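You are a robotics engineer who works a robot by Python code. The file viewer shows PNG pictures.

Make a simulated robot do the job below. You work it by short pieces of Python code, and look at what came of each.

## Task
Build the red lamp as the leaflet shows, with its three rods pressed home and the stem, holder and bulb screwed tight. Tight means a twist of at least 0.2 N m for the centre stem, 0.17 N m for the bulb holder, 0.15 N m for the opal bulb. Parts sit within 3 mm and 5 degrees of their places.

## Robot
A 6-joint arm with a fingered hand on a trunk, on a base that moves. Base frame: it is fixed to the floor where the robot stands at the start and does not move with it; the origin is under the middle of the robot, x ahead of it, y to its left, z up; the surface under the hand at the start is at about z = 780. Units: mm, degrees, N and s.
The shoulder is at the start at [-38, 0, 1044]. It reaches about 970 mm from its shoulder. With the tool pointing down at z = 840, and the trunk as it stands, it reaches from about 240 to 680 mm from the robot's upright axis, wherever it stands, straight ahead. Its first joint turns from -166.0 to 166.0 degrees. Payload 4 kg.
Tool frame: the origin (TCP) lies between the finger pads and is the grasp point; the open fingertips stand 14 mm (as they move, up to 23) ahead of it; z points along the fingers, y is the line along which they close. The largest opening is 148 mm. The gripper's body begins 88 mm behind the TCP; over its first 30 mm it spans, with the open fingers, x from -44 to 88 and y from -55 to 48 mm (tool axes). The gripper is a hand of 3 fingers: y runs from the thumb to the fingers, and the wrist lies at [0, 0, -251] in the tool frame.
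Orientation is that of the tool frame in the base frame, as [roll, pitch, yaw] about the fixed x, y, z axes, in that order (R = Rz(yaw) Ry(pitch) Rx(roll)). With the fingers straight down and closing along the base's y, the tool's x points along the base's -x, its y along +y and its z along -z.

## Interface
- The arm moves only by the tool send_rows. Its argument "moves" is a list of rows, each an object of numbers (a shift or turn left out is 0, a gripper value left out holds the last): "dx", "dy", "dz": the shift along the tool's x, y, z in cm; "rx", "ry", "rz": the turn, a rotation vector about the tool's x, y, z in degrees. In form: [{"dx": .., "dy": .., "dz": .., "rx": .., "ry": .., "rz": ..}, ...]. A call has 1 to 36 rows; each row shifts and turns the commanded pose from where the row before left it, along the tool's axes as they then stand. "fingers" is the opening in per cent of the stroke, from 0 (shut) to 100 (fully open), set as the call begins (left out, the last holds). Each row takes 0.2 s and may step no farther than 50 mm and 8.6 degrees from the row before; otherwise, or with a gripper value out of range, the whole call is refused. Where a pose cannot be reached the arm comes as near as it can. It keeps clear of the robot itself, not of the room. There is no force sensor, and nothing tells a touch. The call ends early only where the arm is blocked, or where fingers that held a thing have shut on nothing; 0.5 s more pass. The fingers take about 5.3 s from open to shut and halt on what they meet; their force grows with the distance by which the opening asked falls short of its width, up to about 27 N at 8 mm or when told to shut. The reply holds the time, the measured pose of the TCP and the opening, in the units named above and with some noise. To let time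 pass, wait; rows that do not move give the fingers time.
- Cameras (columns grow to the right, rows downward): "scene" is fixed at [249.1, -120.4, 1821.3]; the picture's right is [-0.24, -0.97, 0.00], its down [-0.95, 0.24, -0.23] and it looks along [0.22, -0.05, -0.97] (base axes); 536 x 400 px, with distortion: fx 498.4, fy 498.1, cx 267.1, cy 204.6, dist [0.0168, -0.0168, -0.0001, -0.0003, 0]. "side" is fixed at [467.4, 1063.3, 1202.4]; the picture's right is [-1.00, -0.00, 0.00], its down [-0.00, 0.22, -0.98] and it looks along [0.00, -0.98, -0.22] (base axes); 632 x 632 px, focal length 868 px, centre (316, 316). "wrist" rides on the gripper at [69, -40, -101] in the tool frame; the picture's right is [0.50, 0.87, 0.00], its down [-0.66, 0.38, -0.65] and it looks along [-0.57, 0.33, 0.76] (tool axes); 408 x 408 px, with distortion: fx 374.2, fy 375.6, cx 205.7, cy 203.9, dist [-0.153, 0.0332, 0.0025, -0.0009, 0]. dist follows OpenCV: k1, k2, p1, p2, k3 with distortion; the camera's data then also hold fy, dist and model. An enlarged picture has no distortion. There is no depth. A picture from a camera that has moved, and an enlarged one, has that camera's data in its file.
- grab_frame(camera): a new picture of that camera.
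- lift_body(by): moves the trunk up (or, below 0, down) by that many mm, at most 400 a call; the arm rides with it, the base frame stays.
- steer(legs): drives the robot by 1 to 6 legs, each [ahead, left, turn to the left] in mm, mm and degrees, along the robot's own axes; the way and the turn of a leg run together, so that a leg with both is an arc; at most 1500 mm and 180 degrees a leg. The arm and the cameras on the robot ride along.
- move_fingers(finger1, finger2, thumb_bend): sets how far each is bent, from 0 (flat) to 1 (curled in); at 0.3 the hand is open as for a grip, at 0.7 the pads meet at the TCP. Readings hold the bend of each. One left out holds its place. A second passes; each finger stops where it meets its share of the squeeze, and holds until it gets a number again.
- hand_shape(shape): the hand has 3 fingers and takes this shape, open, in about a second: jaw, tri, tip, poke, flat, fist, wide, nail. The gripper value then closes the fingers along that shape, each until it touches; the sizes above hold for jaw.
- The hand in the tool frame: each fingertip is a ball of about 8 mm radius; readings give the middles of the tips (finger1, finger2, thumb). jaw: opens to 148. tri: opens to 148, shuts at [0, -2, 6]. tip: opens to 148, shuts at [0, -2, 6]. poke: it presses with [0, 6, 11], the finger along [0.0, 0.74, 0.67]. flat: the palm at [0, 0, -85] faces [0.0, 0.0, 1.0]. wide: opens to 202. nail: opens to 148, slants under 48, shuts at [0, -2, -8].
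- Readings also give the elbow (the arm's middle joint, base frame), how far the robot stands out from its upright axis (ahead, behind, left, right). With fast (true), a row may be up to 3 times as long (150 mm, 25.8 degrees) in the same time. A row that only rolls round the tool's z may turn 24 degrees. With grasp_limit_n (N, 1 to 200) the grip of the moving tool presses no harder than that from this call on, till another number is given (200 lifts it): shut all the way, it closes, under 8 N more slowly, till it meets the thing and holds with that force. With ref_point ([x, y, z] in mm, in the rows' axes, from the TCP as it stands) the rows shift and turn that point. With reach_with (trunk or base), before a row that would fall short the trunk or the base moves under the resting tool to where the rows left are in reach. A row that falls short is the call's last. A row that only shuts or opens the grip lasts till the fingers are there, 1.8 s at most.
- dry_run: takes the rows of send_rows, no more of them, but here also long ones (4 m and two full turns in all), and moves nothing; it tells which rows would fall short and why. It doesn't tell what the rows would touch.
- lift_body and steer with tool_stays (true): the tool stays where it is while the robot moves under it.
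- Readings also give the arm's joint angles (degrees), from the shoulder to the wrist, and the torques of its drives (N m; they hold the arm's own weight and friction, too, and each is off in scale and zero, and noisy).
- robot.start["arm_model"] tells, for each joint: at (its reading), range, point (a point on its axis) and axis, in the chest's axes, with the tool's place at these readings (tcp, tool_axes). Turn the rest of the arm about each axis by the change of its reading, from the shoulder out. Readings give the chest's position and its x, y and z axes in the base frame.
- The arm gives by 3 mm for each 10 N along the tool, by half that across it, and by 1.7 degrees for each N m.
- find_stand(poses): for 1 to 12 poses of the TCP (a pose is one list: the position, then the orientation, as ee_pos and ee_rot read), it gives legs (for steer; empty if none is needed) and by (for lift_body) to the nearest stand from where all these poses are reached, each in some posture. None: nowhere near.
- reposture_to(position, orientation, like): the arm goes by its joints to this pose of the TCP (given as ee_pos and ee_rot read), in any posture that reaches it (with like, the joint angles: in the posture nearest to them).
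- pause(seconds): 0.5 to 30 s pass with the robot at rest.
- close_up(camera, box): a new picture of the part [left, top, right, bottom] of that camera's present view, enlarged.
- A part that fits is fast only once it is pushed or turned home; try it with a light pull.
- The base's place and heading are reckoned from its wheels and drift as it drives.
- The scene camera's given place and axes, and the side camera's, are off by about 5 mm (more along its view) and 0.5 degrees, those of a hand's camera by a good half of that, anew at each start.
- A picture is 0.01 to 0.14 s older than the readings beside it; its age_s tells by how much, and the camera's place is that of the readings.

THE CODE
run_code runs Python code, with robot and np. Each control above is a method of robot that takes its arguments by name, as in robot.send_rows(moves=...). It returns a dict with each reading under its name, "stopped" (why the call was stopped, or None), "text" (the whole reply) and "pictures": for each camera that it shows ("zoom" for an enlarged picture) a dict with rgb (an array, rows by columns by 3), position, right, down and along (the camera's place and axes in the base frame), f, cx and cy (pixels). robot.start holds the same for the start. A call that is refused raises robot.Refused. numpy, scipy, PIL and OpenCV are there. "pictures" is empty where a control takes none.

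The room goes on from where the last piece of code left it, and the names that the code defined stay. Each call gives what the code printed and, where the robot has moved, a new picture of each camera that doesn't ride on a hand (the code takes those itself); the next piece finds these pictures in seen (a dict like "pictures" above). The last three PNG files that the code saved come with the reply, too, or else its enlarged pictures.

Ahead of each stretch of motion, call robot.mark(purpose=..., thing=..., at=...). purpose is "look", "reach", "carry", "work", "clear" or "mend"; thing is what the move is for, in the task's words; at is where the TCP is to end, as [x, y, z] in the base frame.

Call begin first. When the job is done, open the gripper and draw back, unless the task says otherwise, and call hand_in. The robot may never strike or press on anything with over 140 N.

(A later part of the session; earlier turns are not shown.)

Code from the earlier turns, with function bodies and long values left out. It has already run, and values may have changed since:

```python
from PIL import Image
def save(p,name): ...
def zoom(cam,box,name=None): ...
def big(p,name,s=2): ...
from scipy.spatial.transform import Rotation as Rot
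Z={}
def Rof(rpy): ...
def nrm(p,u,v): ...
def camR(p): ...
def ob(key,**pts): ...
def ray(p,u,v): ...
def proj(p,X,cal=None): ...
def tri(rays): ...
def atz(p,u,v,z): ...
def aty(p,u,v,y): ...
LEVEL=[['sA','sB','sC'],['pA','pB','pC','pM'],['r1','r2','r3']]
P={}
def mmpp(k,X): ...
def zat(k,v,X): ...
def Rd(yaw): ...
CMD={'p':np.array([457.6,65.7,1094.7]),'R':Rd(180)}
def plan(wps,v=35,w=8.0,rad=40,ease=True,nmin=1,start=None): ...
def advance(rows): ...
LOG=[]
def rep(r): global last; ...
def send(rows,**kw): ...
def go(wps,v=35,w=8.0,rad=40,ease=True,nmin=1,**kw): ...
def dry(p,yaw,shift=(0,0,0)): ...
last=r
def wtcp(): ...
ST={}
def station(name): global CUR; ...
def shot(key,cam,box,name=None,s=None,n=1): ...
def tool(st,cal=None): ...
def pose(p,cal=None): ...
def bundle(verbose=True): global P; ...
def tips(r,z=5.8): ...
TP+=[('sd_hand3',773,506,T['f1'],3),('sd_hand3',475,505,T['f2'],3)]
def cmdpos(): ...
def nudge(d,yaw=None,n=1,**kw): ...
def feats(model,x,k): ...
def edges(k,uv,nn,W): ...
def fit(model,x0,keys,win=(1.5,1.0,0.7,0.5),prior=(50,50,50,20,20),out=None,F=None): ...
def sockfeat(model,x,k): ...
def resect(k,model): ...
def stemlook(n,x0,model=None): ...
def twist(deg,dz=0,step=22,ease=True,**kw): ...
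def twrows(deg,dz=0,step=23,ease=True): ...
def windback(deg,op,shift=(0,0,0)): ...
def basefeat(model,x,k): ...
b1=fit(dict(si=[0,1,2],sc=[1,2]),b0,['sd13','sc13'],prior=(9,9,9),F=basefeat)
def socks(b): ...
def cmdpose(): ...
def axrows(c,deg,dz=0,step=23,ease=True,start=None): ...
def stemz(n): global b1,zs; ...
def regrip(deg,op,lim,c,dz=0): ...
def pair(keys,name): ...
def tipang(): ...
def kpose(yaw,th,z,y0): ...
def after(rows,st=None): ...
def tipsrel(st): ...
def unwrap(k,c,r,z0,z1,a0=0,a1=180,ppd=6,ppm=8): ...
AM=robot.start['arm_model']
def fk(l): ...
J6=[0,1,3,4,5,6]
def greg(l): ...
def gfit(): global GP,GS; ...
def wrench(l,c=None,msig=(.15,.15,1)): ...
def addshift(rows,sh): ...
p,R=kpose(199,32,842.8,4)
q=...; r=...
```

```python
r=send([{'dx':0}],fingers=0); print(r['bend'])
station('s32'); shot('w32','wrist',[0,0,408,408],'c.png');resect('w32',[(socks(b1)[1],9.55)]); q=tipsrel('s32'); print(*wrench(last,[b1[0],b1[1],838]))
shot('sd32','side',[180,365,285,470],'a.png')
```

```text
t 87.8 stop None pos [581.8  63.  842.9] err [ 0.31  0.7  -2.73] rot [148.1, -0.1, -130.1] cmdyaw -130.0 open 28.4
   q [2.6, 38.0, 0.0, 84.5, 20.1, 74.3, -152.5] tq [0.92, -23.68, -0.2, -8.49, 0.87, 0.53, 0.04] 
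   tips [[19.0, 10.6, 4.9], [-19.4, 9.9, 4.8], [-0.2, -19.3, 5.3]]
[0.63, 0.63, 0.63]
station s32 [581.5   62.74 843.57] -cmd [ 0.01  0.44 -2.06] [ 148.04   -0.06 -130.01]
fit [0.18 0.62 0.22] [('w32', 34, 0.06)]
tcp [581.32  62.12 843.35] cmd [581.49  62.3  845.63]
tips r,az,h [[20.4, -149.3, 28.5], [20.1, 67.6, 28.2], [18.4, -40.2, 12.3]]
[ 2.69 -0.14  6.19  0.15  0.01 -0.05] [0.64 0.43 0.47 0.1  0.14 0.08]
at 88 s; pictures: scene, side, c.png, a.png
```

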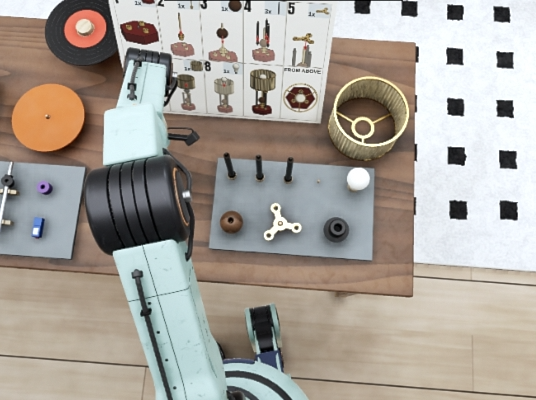

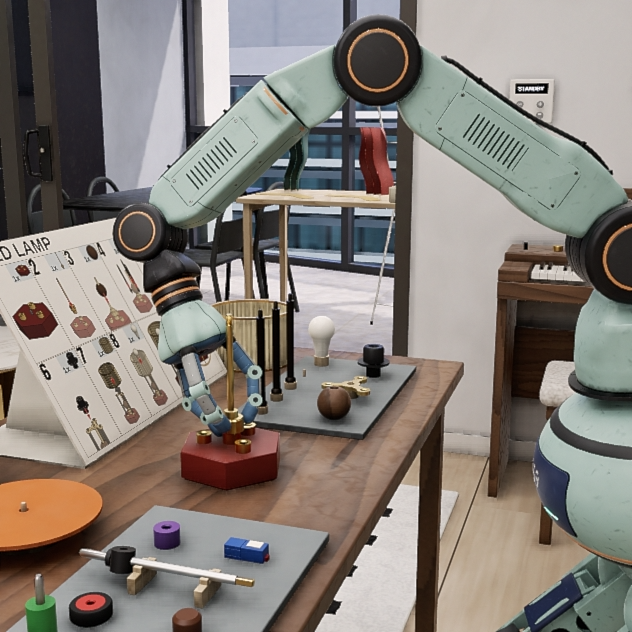

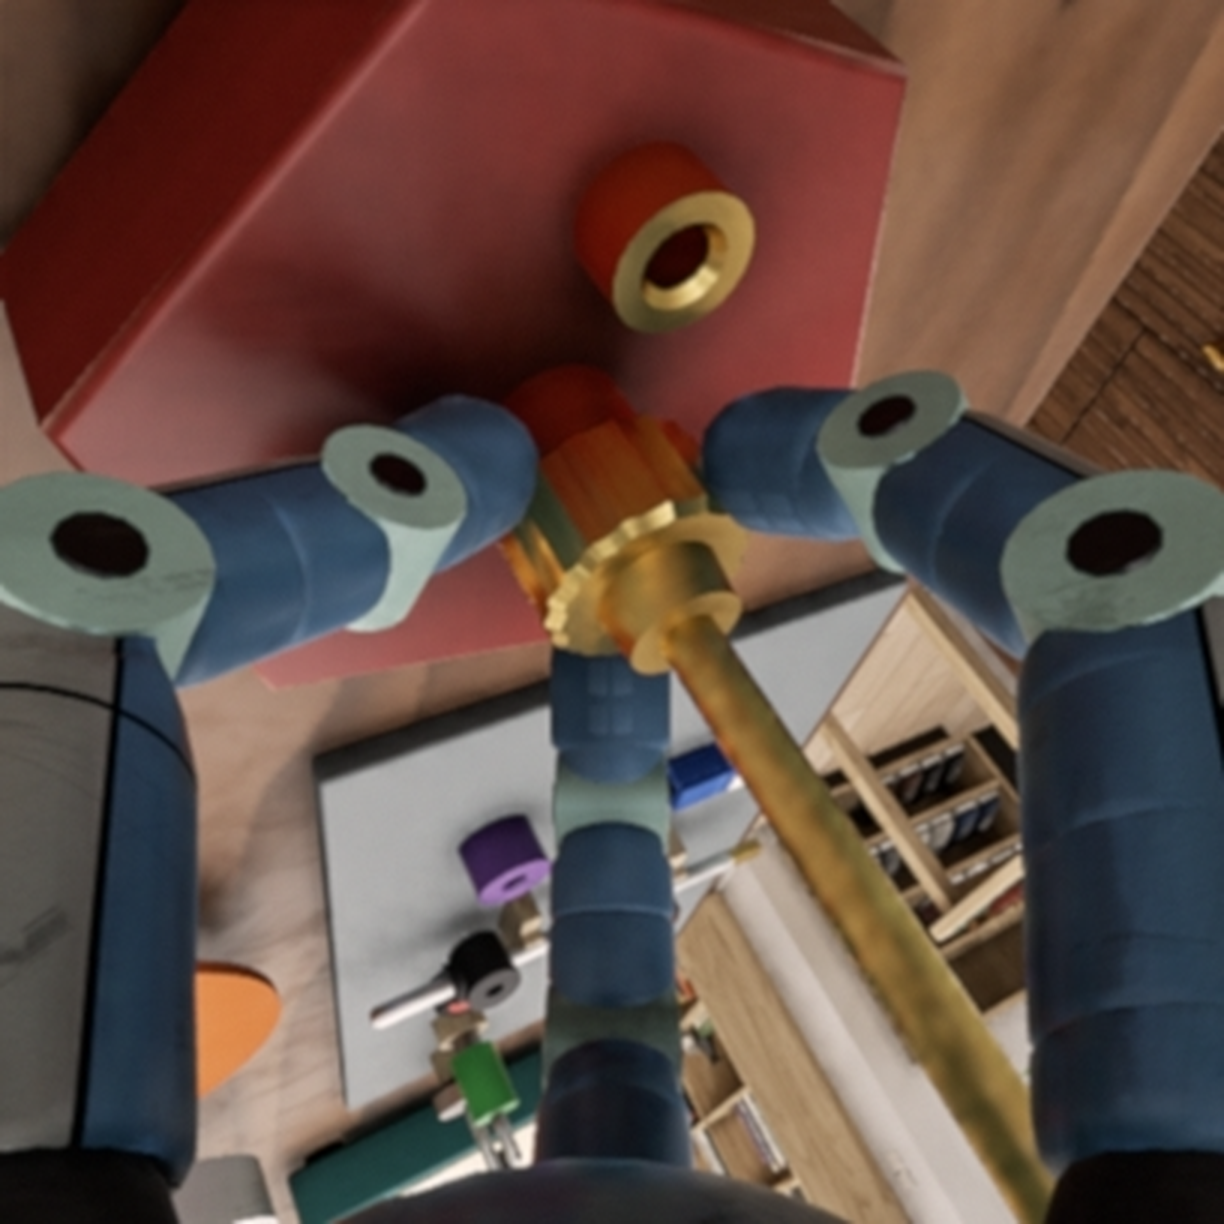

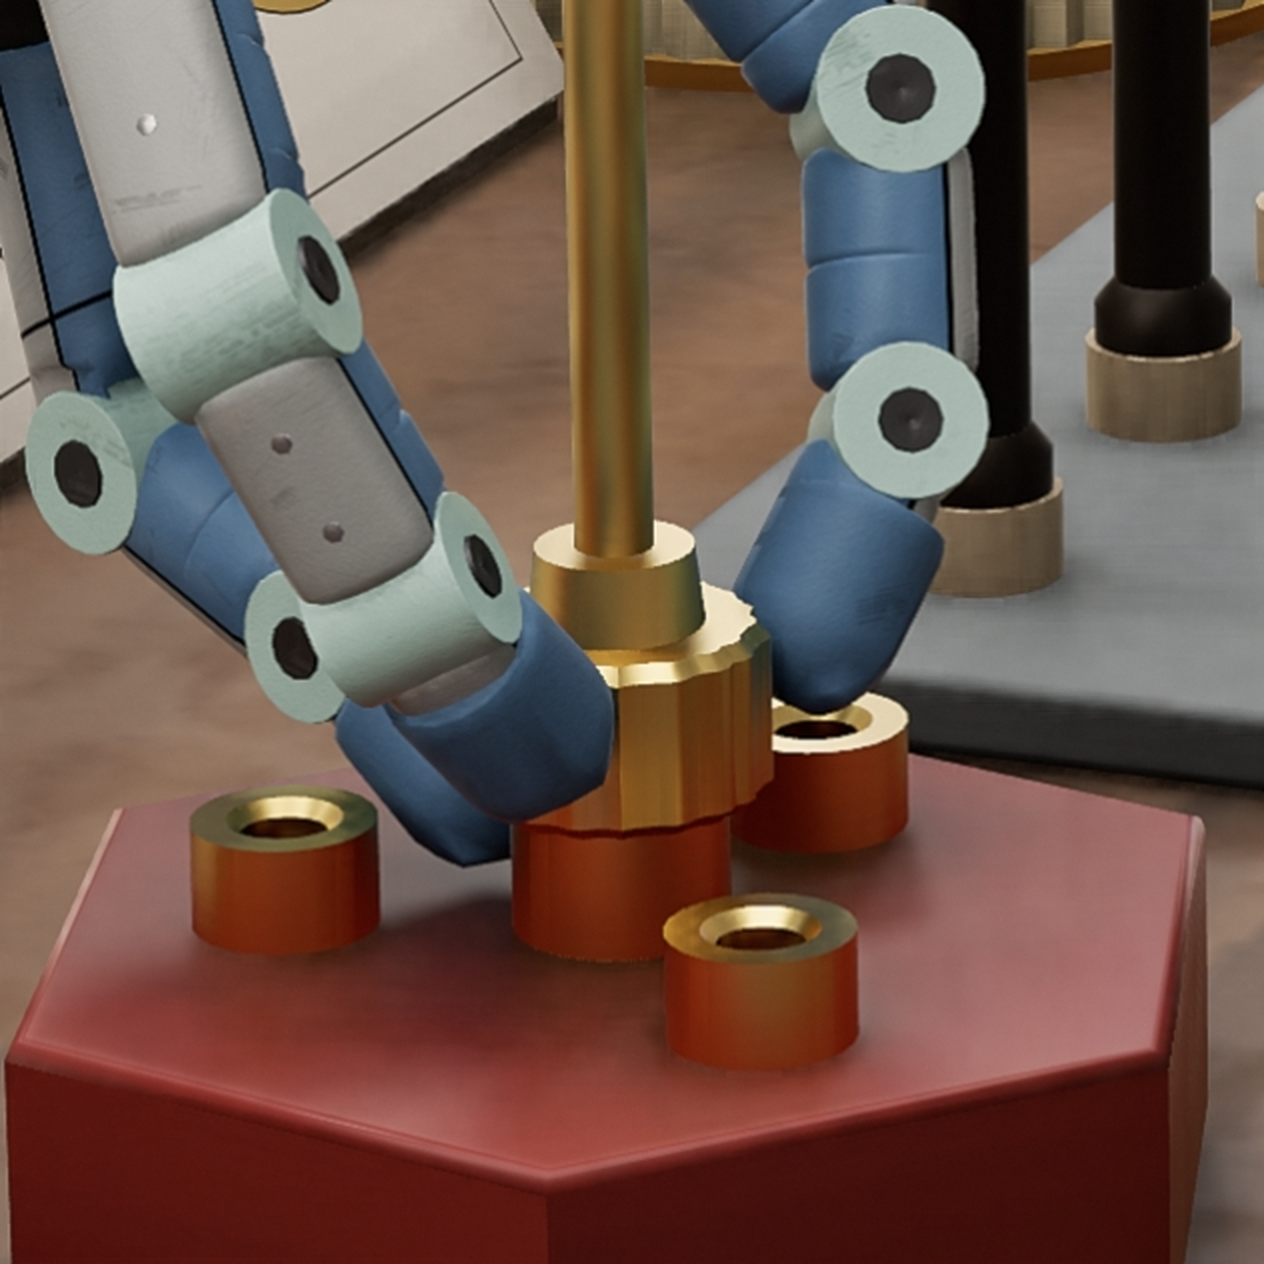

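```python
r=send(axrows(b1,22,2,step=5)); print(r['bend'])
station('s33'); shot('w33','wrist',[0,0,408,408]); q=tipsrel('s33'); print(*wrench(last,[b1[0],b1[1],838]))
shot('sd33','side',[180,365,285,470],'b.png')
fit(dict(si=[0,2]),b1,['sd33'],prior=(9,9,9),F=basefeat)
Image.fromarray(np.vstack([unwrap(k,b1,15.2,829,849) for k in ('sd27','sd30','sd32','sd33')])).save('a.png')
```

```text
t 89.3 stop None pos [580.2  61.5 842.6] err [ 0.16  0.37 -1.03] rot [148.2, 0.0, -151.5] cmdyaw -152.0 open 28.8
   q [6.1, 33.6, 0.0, 94.0, 30.0, 64.8, -142.9] tq [2.16, -21.0, -0.16, -5.88, 0.29, 0.83, 0.3] 
   tips [[20.8, 7.7, 6.0], [-17.7, 11.4, 5.1], [-0.4, -19.6, 5.0]]
[0.63, 0.63, 0.63]
station s33 [580.57  62.13 843.07] -cmd [ 0.53  1.   -0.56] [ 148.18    0.02 -151.46]
tips r,az,h [[20.6, -166.8, 25.7], [20.3, 52.1, 28.5], [18.3, -57.4, 12.2]]
[-1.81 -2.23  4.28  0.09 -0.09 -0.37] [0.61 0.46 0.46 0.11 0.13 0.09]
fit [577.79  65.47  -0.33] [('sd33', 72, 0.05)]
at 89 s; pictures: scene, side, b.png, a.png
```

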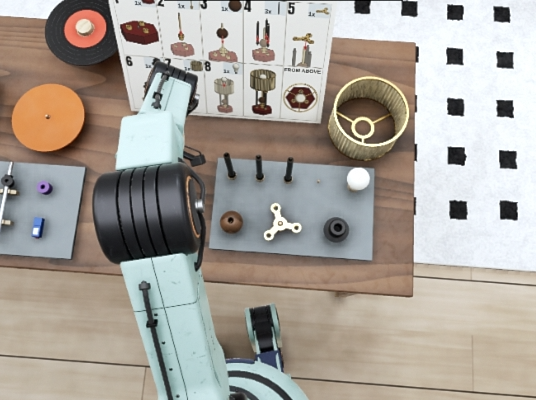

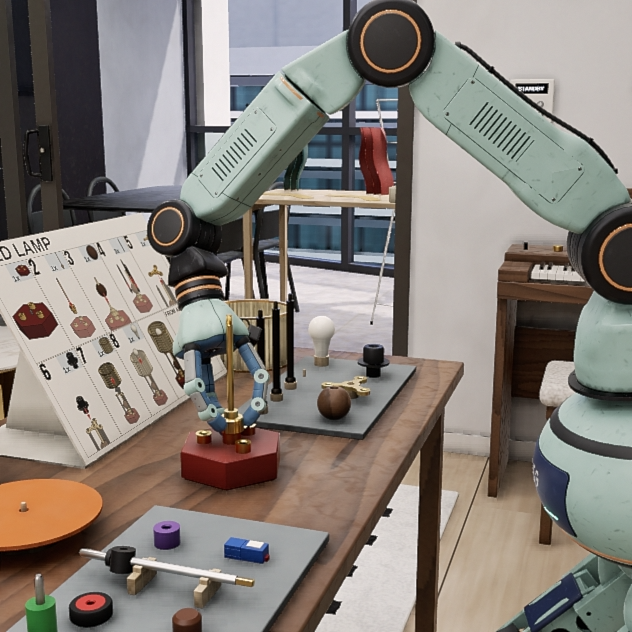

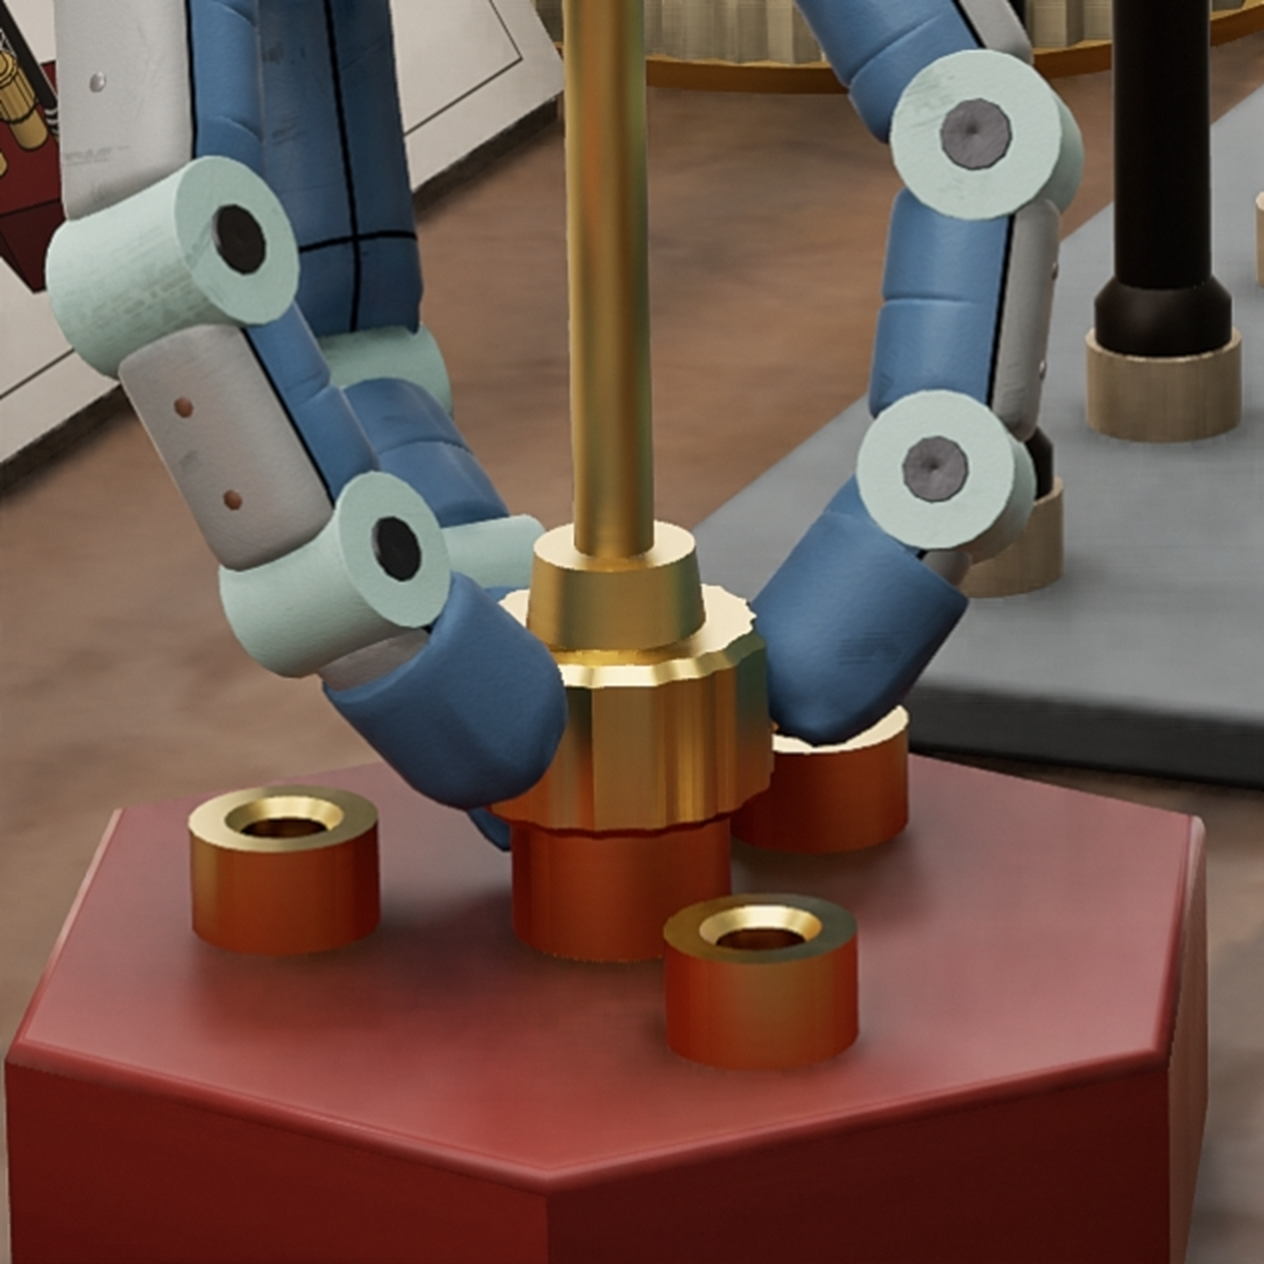

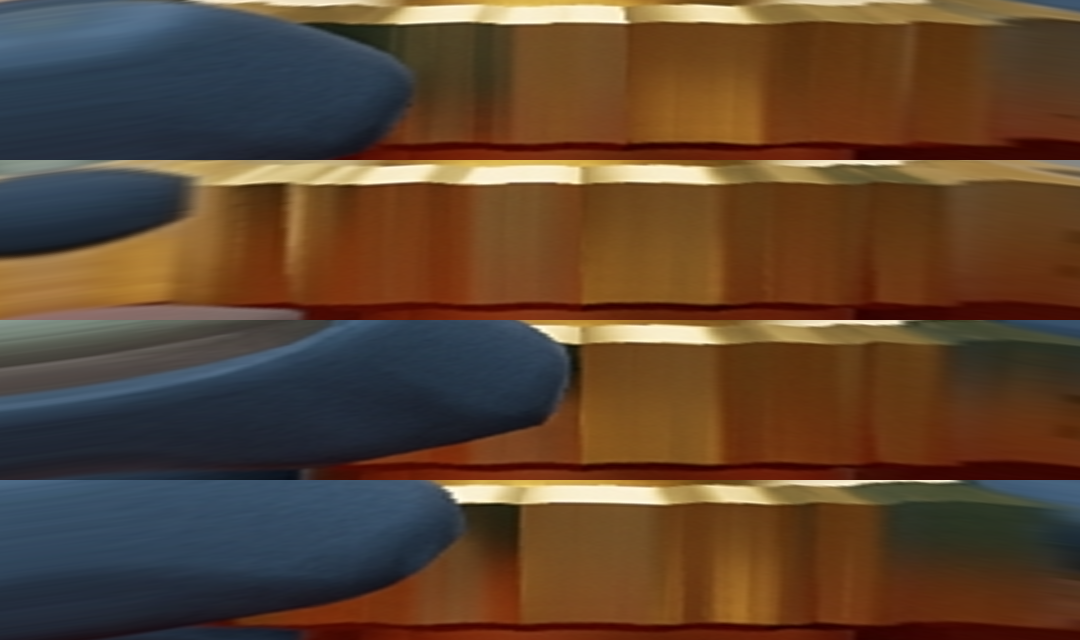

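```python
r=send(axrows(b1,5,0.3,step=3)); print(r['bend'])
station('s34'); q=tipsrel('s34'); print(*wrench(last,[b1[0],b1[1],838]))
shot('sd34','side',[180,365,285,470])
fit(dict(si=[0,2]),b1,['sd34'],prior=(9,9,9),F=basefeat)
Image.fromarray(np.vstack([unwrap(k,b1,15.2,829,849) for k in ('sd27','sd32','sd33','sd34')])).save('a.png')
for l in LOG[-3:]: l['free']=False
```

```text
t 90.1 stop None pos [579.7  61.2 842.1] err [ 0.04  0.25 -1.23] rot [147.9, -0.2, -156.2] cmdyaw -157.0 open 29.2
   q [6.8, 32.7, 0.0, 96.1, 32.3, 62.7, -141.0] tq [0.98, -18.99, -0.01, -5.08, 0.42, 0.61, 0.39] 
   tips [[20.3, 8.5, 4.1], [-18.6, 12.0, 4.9], [-0.4, -19.6, 5.0]]
[0.64, 0.63, 0.63]
station s34 [580.39  61.26 842.42] -cmd [ 0.73  0.31 -0.9 ] [ 147.92   -0.17 -156.2 ]
tips r,az,h [[20.1, -169.1, 27.2], [20.9, 46.0, 28.3], [18.9, -62.9, 11.5]]
[-1.92  0.05  0.75  0.   -0.05 -0.42] [0.61 0.46 0.44 0.11 0.13 0.09]
fit [577.78  65.48  -0.38] [('sd34', 72, 0.05)]
at 90 s; pictures: scene, side, a.png
```

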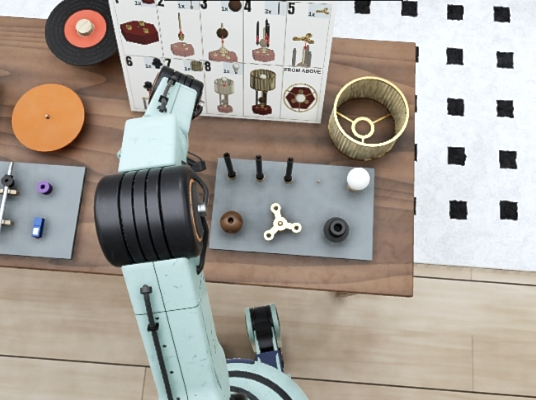

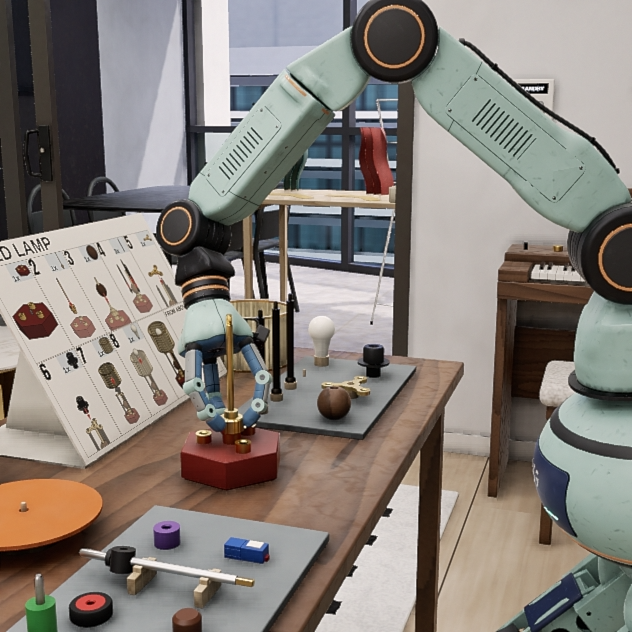

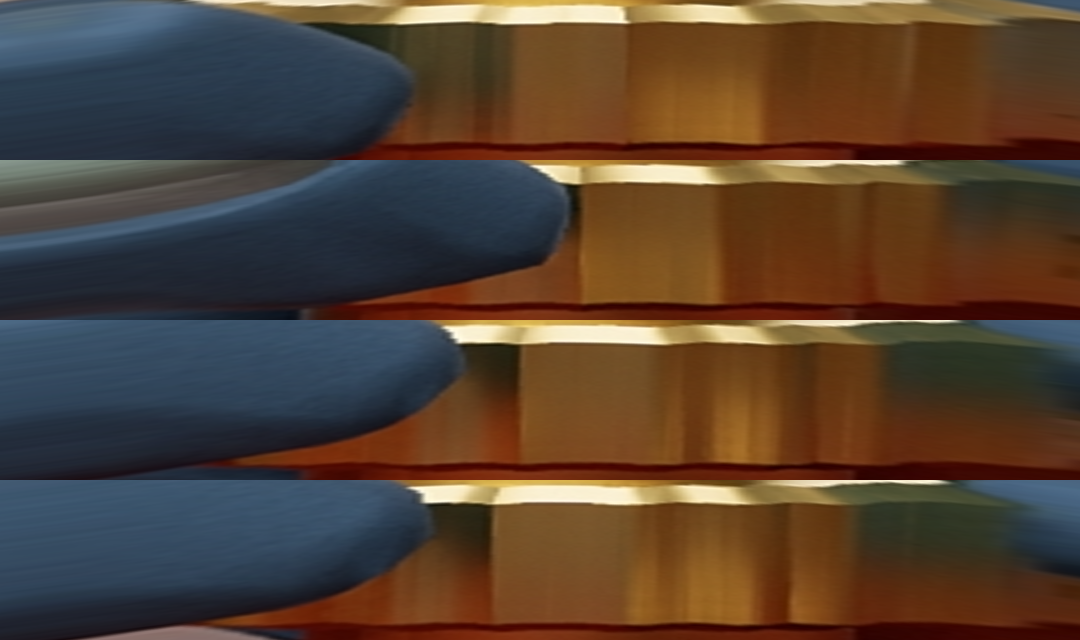

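```python
robot.mark(purpose='clear',thing='centre stem',at=[578,65,1010])
r=go([kpose(203,32,841.8,3.5)],nmin=6,fingers=27)
station('s35'); q=tipsrel('s35'); shot('sd35','side',[180,365,285,470])
Image.fromarray(np.vstack([unwrap(k,b1,15.2,829,849) for k in ('sd34','sd35')])).save('a.png')
print(P['ball'])
if np.hypot(q[:,0],q[:,1]).min()>24:
    r=go([kpose(203,32,915,4),([b1[0],b1[1],1005],195)],v=28,w=7,rad=20,fingers=46)
    robot.mark(purpose='reach',thing='wooden ball',at=[452,-93,824])
    r=go([([560,42,1012],193),([460,-82,960],180),([P['ball'][0],P['ball'][1],900],180),([P['ball'][0],P['ball'][1],858],180)],v=36)
    station('s36'); shot('w36','wrist',[0,0,408,408],'b.png'); shot('sd36','side',[280,320,385,425],'c.png')
```

```text
t 93.2 stop None pos [580.4  59.4 843. ] err [ 0.24 -0.38 -2.03] rot [148.1, -0.1, -156.7] cmdyaw -157.0 open 41.6
   q [7.0, 32.5, 0.0, 96.3, 32.4, 62.6, -140.8] tq [0.56, -18.19, -0.06, -4.91, 0.36, 0.32, 0.05] 
   tips [[23.9, 13.3, 5.8], [-23.6, 14.3, 5.9], [-0.2, -26.9, 4.1]]
station s35 [580.9   59.46 843.6 ] -cmd [ 0.74 -0.32 -1.44] [ 148.06   -0.1  -156.71]
tips r,az,h [[24.6, -174.8, 29.5], [25.6, 42.8, 29.8], [27.4, -65.3, 9.6]]
[450.94 -93.27 812.18]
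t 95.5 stop None pos [ 576.9   65.7 1003.6] err [-0.85  0.27 -1.4 ] rot [179.8, 0.1, -165.0] cmdyaw -165.0 open 69.1
   q [-8.2, 9.0, 0.0, 98.9, -1.6, 61.7, -96.0] tq [0.15, -13.96, -0.04, -7.3, -0.03, 0.03, 0.04] 
   tips [[35.5, 21.4, 5.7], [-35.9, 20.9, 4.8], [0.4, -43.0, 5.9]]
t 98.2 stop None pos [450.  -91.4 854.4] err [-0.94  1.87 -3.6 ] rot [-179.8, 0.0, -179.9] cmdyaw -180.0 open 69.2
   q [15.4, 8.8, 0.0, 131.1, 5.0, 30.2, -109.4] tq [1.78, -12.15, -0.02, -4.62, -0.02, -0.15, -0.02] 
   tips [[35.5, 21.4, 5.7], [-35.9, 20.9, 4.8], [0.4, -43.0, 5.9]]
station s36 [450.93 -91.2  854.82] -cmd [-0.01  2.07 -3.18] [-179.81   -0.02 -179.82]
at 98 s; pictures: scene, side, a.png, b.png, c.png
```

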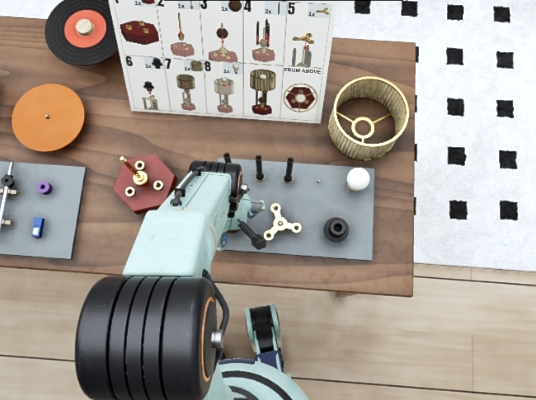

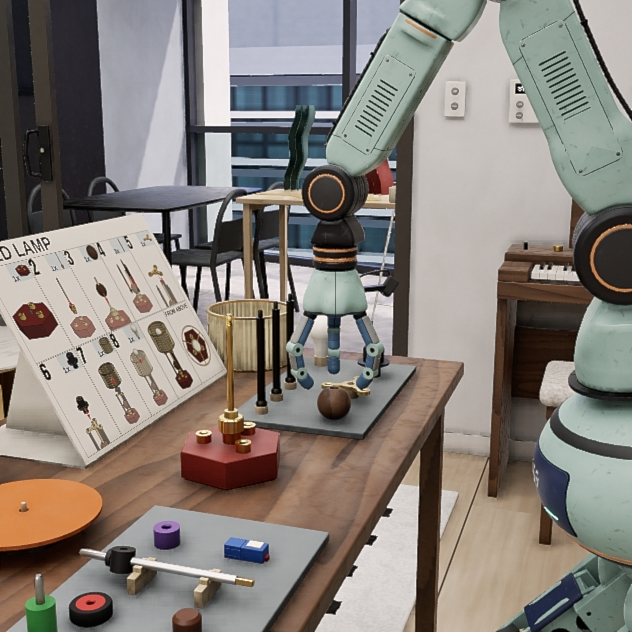

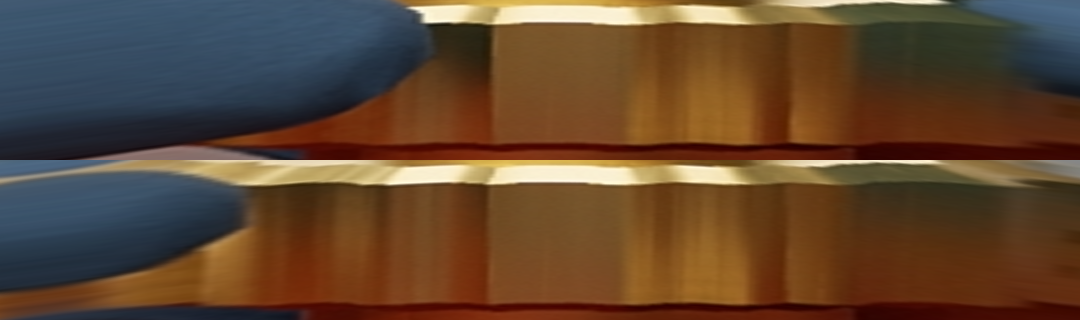

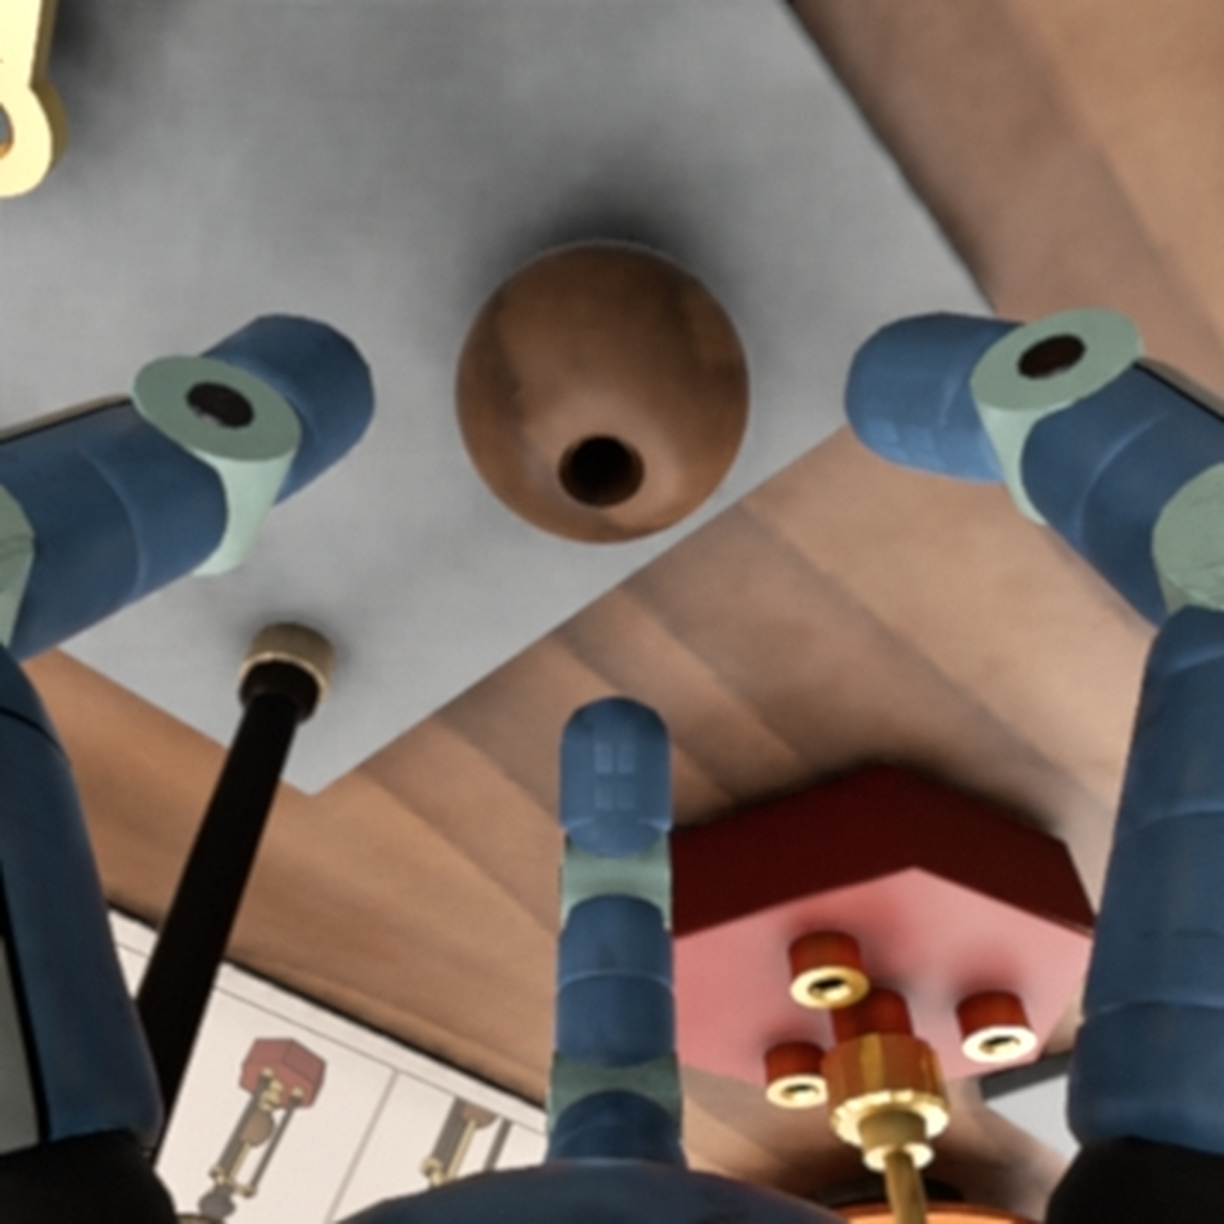

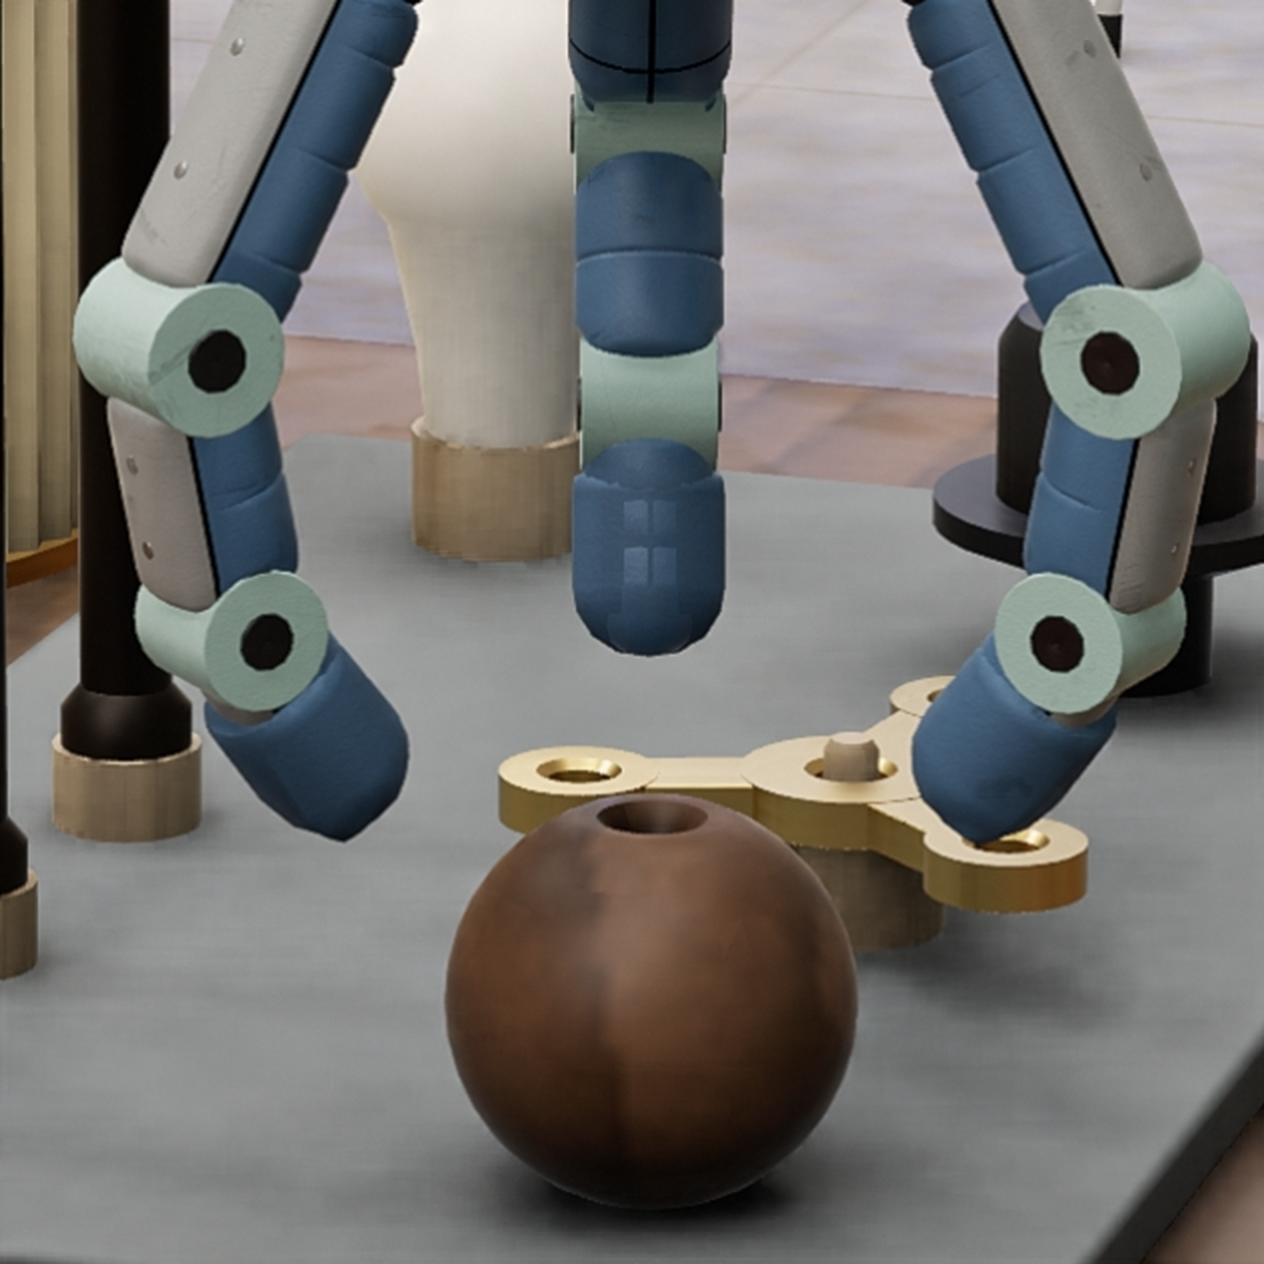

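```python
ob('w36',ball=(603,395),ballh=(601,471),tA=(798,1089),tB=(829,986),tC=(998,1043))
ob('sd36',ball=(652,1001),ballh=(653,817))
ob('sd24',tA=(283,998),tB=(815,900),tC=(760,1108))
for n,c in zip(('tA','tB','tC'),socks(b1)):
    if n!='tA': ob('sc19',**{n:tuple(proj('sc19',c))})
ob('w24',tA=(754,327),tB=(484,349),tC=(596,80)); ob('w20',tA=(454,187),tB=(754,161))
ob('w25',tB=(645,188))
LEVEL.append(['tA','tB','tC'])
T=tips(42.2); TP+=[('sd36',340,760,T['f2'],4),('sd36',981,762,T['f1'],4),('sd36',649,586,T['th'],4)]
bundle(False); print(P['ball'],P['ballh'],tool('s36')[0],P['tA'],P['tB'],P['tC'])
def cmdpose():
    out=[]
    for base in ([0,0,0],[0,-200,100],[0,200,100],[0,0,200]):
        acc=[]
        for e in np.arange(-0.4,0.5,0.2):
            d=CMD['R'].T@(np.array(base)+e)/10
            r=robot.dry_run(moves=[dict(dx=float(d[0]),dy=float(d[1]),dz=float(d[2]))])
            acc.append(np.mean(r['fingertips at the last pose, as now bent (base frame)'],0)-e-base)
        out.append(np.mean(acc,0)-CMD['R']@np.mean(last['fingertips'],0)-CMD['p'])
    return np.array(out)
print(cmdpose())
```

```text
res w9 sB [-0.69  3.65]
  tp w1_all [8.33 3.69]
  tp w1_all [-4.5   5.71]
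  tp w1_all [ 2.95 -8.64]
  tp sd_hand2 [-3.35 -1.97]
  tp sd_hand3 [-4.98 -0.12]
  tp sd36 [-5.57 -4.68]
  tp sd36 [ 0.39 -4.27]
  tp sd36 [0.3  9.98]
cost 55.45935036918465
  scene [ 3.88  0.47  0.64 -0.33 -0.33 -0.14]
  side [-0.94  0.51  2.77 -0.21 -0.14 -0.17]
  wrist [-0.14  1.34 -4.52 -0.22  0.32  0.06]
  s0 [-1.3   0.24 -0.18  0.01  0.06 -0.  ]
  s1 [-0.09 -0.01  0.    0.   -0.01 -0.  ]
  s10 [ 0.45  0.2  -0.01  0.01 -0.02  0.02]
  s11 [ 0.02 -0.41 -0.13 -0.02  0.   -0.01]
  s2 [-0.28  0.68  0.01  0.01 -0.02 -0.01]
  s20 [ 0.31 -0.02 -0.02 -0.   -0.01  0.  ]
  s24 [ 0.2   0.62 -0.1   0.02 -0.01 -0.  ]
  s25 [-0.6  -0.19  0.07 -0.    0.01 -0.  ]
  s3 [ 0.21 -0.22 -0.12  0.03 -0.03  0.01]
  s36 [-0.08 -0.06  0.07 -0.   -0.02 -0.01]
  s6 [-0.16  0.14  0.05  0.01  0.01  0.  ]
  s8 [ 0.37  0.08  0.04  0.   -0.01  0.  ]
  s9 [-0.18 -0.79  0.17 -0.03  0.01  0.03]
[450.96 -93.3  812.28] [451.   -93.3  834.63] [450.85 -91.26 854.89] [611.74  64.8  826.81] [560.55  35.84 826.86] [560.95  94.66 826.84]
[[-0.54 -0.03 -2.2 ]
 [-0.54  0.1  -2.13]
 [-0.41  0.1  -2.33]
 [-0.54  0.17 -2.2 ]]
at 98 s; pictures: scene, side
```

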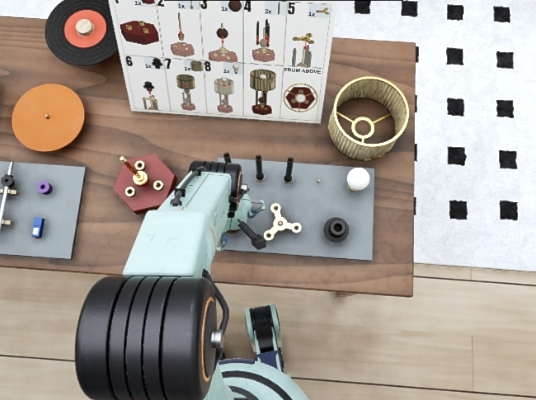

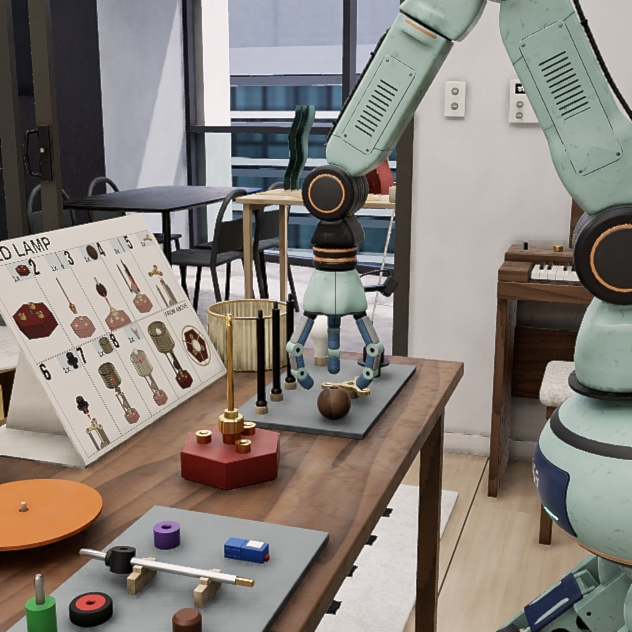

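```python
def sync():
    acc=[]
    for e in np.arange(-0.4,0.5,0.2):
        d=CMD['R'].T@np.array([e,e,e])/10
        r=robot.dry_run(moves=[dict(dx=float(d[0]),dy=float(d[1]),dz=float(d[2]))])
        acc.append(np.mean(r['fingertips at the last pose, as now bent (base frame)'],0)-e)
    d=np.mean(acc,0)-CMD['R']@np.mean(last['fingertips'],0)-CMD['p']; CMD['p']=CMD['p']+d; print('sync',d)
sync()
r=go([([451.0,-94.0,824],None)],v=14,fingers=39)
station('s37'); shot('w37','wrist',[0,0,408,408]); shot('sd37','side',[280,330,385,435])
def intool(k,model,x0,keys=None,prior=(5,5,.5,.01,.01),out=None,win=(2.5,1.5,1,.6)):
    x=fit(model,x0,[k],prior=prior,out=out,win=win); ST[Z[k]['st']]['c'][:3]-=x[:3]-np.array(x0[:3]); t=tool(Z[k]['st'])[0]; print('tcp',t,'cmd',CMD['p'],'part-tcp',np.array(x0[:3])-t); return np.array(x0[:3])-t
BALL=[('sph',23.85,0,'si sc wr'),('circ',6.3,22.35,0,350,'si sc wr')]
d=intool('w37',BALL,[*P['ball'],0,0],out='a.png')
```

```text
sync [-0.54 -0.03 -2.2 ]
t 99.5 stop None pos [450.7 -91.9 823.5] err [-0.3  2.1 -0.5] rot [-179.8, 0.0, -179.9] cmdyaw -180.0 open 57.8
   q [15.5, 13.4, 0.0, 131.5, 6.0, 25.1, -110.6] tq [1.06, -13.05, -0.21, -3.93, 0.01, -0.14, 0.0] 
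   tips [[31.7, 18.2, 6.2], [-32.0, 17.5, 5.7], [0.2, -36.9, 5.8]]
station s37 [451.75 -92.52 824.05] -cmd [0.75 1.48 0.05] [-179.78    0.03 -179.87]
fit [451.26 -92.15 811.14   0.     0.  ] [('w37', 106, 0.05)]
tcp [451.45 -93.67 825.2 ] cmd [451. -94. 824.] part-tcp [ -0.49   0.37 -12.91]
at 100 s; pictures: scene, side, a.png
```

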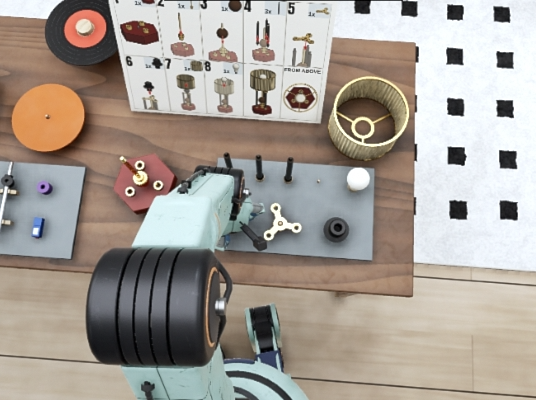

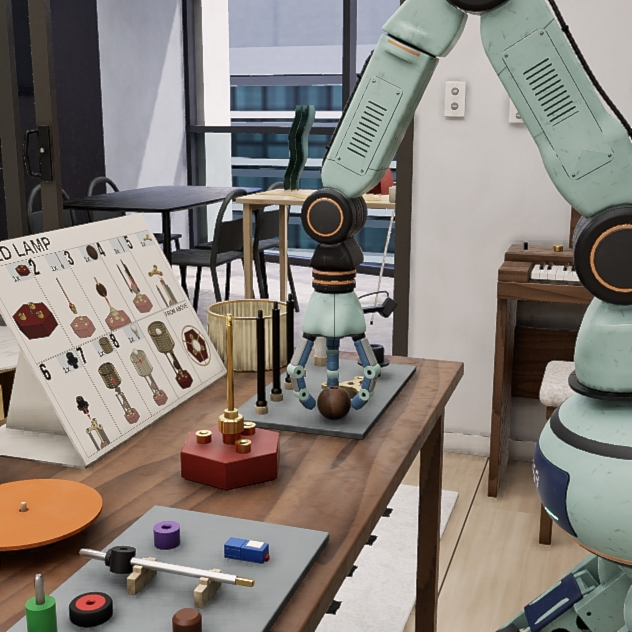

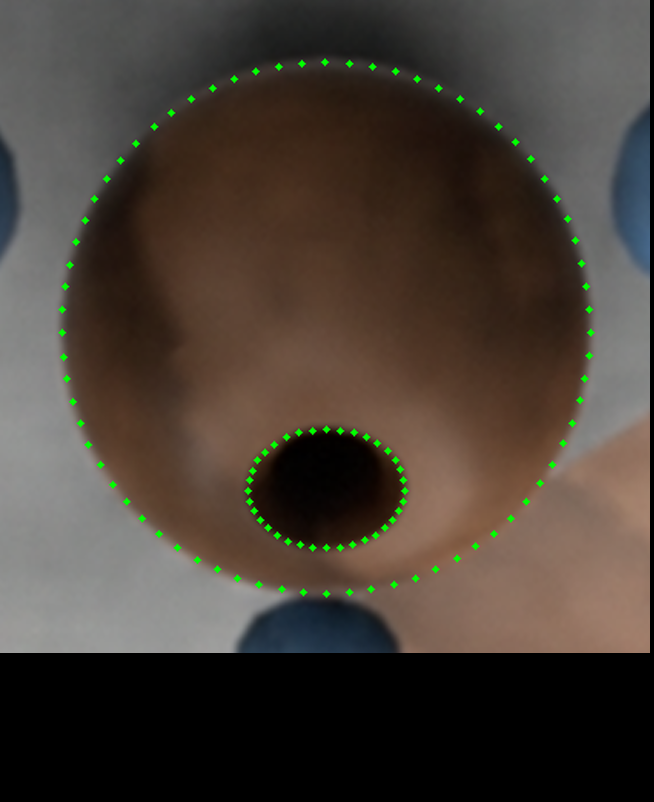

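```python
r=send([{'dx':0}],fingers=0,grasp_limit_n=12); LOG[-1]['free']=False
station('s38'); shot('w38','wrist',[0,0,408,408]); shot('sd38','side',[280,330,385,435])
x=fit(BALL,[*P['ball'],0,0],['w38'],prior=(5,5,1,9,9),win=(2,1.5,1,.6))
b1=fit(dict(si=[0,1,2],sc=[1,2]),b1,['sd24','sc19'],prior=(9,9,9),F=basefeat)
if 40<r['opening']<52:
    sync()
    robot.mark(purpose='carry',thing='wooden ball',at=[578,65,893])
    c=CMD['p']
    r=go([([c[0],c[1],900],None),([480,-55,1010],170),([b1[0],b1[1],1050],150),([b1[0],b1[1],1016],150)],v=34,rad=35); LOG[-1]['free']=False
    station('s39'); shot('w39','wrist',[0,0,408,408],'a.png'); shot('sd39','side',[175,240,280,345],'b.png'); shot('sc39','scene',[80,120,187,207],'c.png')
```

```text
t 100.9 stop None pos [450.5 -91.9 823.5] err [-0.5  2.1 -0.5] rot [-179.8, 0.0, -179.9] cmdyaw -180.0 open 41.2
   q [15.5, 13.4, 0.0, 131.5, 6.0, 25.1, -110.6] tq [1.11, -12.59, -0.03, -4.21, -0.03, -0.1, -0.04] 
   tips [[24.0, 14.1, 3.9], [-24.0, 14.5, 5.3], [0.5, -26.5, 4.9]]
station s38 [451.52 -92.53 823.98] -cmd [ 0.52  1.47 -0.02] [-179.77    0.02 -179.87]
fit [452.4  -91.29 811.1   -0.54  -0.81] [('w38', 94, 0.08)]
fit [577.78  65.18  -0.42] [('sd24', 96, 0.05), ('sc19', 72, 0.02)]
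sync [0.3  0.17 0.23]
t 104.1 stop None pos [ 578.2   65.8 1017.9] err [0.42 0.62 1.9 ] rot [180.0, 0.0, 150.0] cmdyaw 150.0 open 41.2
   q [-8.2, 8.4, 0.0, 97.4, -1.7, 63.8, -50.9] tq [-0.48, -14.09, 0.04, -7.24, 0.06, -0.09, 0.07] 
   tips [[24.0, 14.1, 3.9], [-24.0, 14.5, 5.3], [0.5, -26.5, 4.9]]
station s39 [ 579.29   64.97 1017.9 ] -cmd [ 1.51 -0.21  1.9 ] [179.91   0.03 149.99]
at 104 s; pictures: scene, side, a.png, b.png, c.png
```

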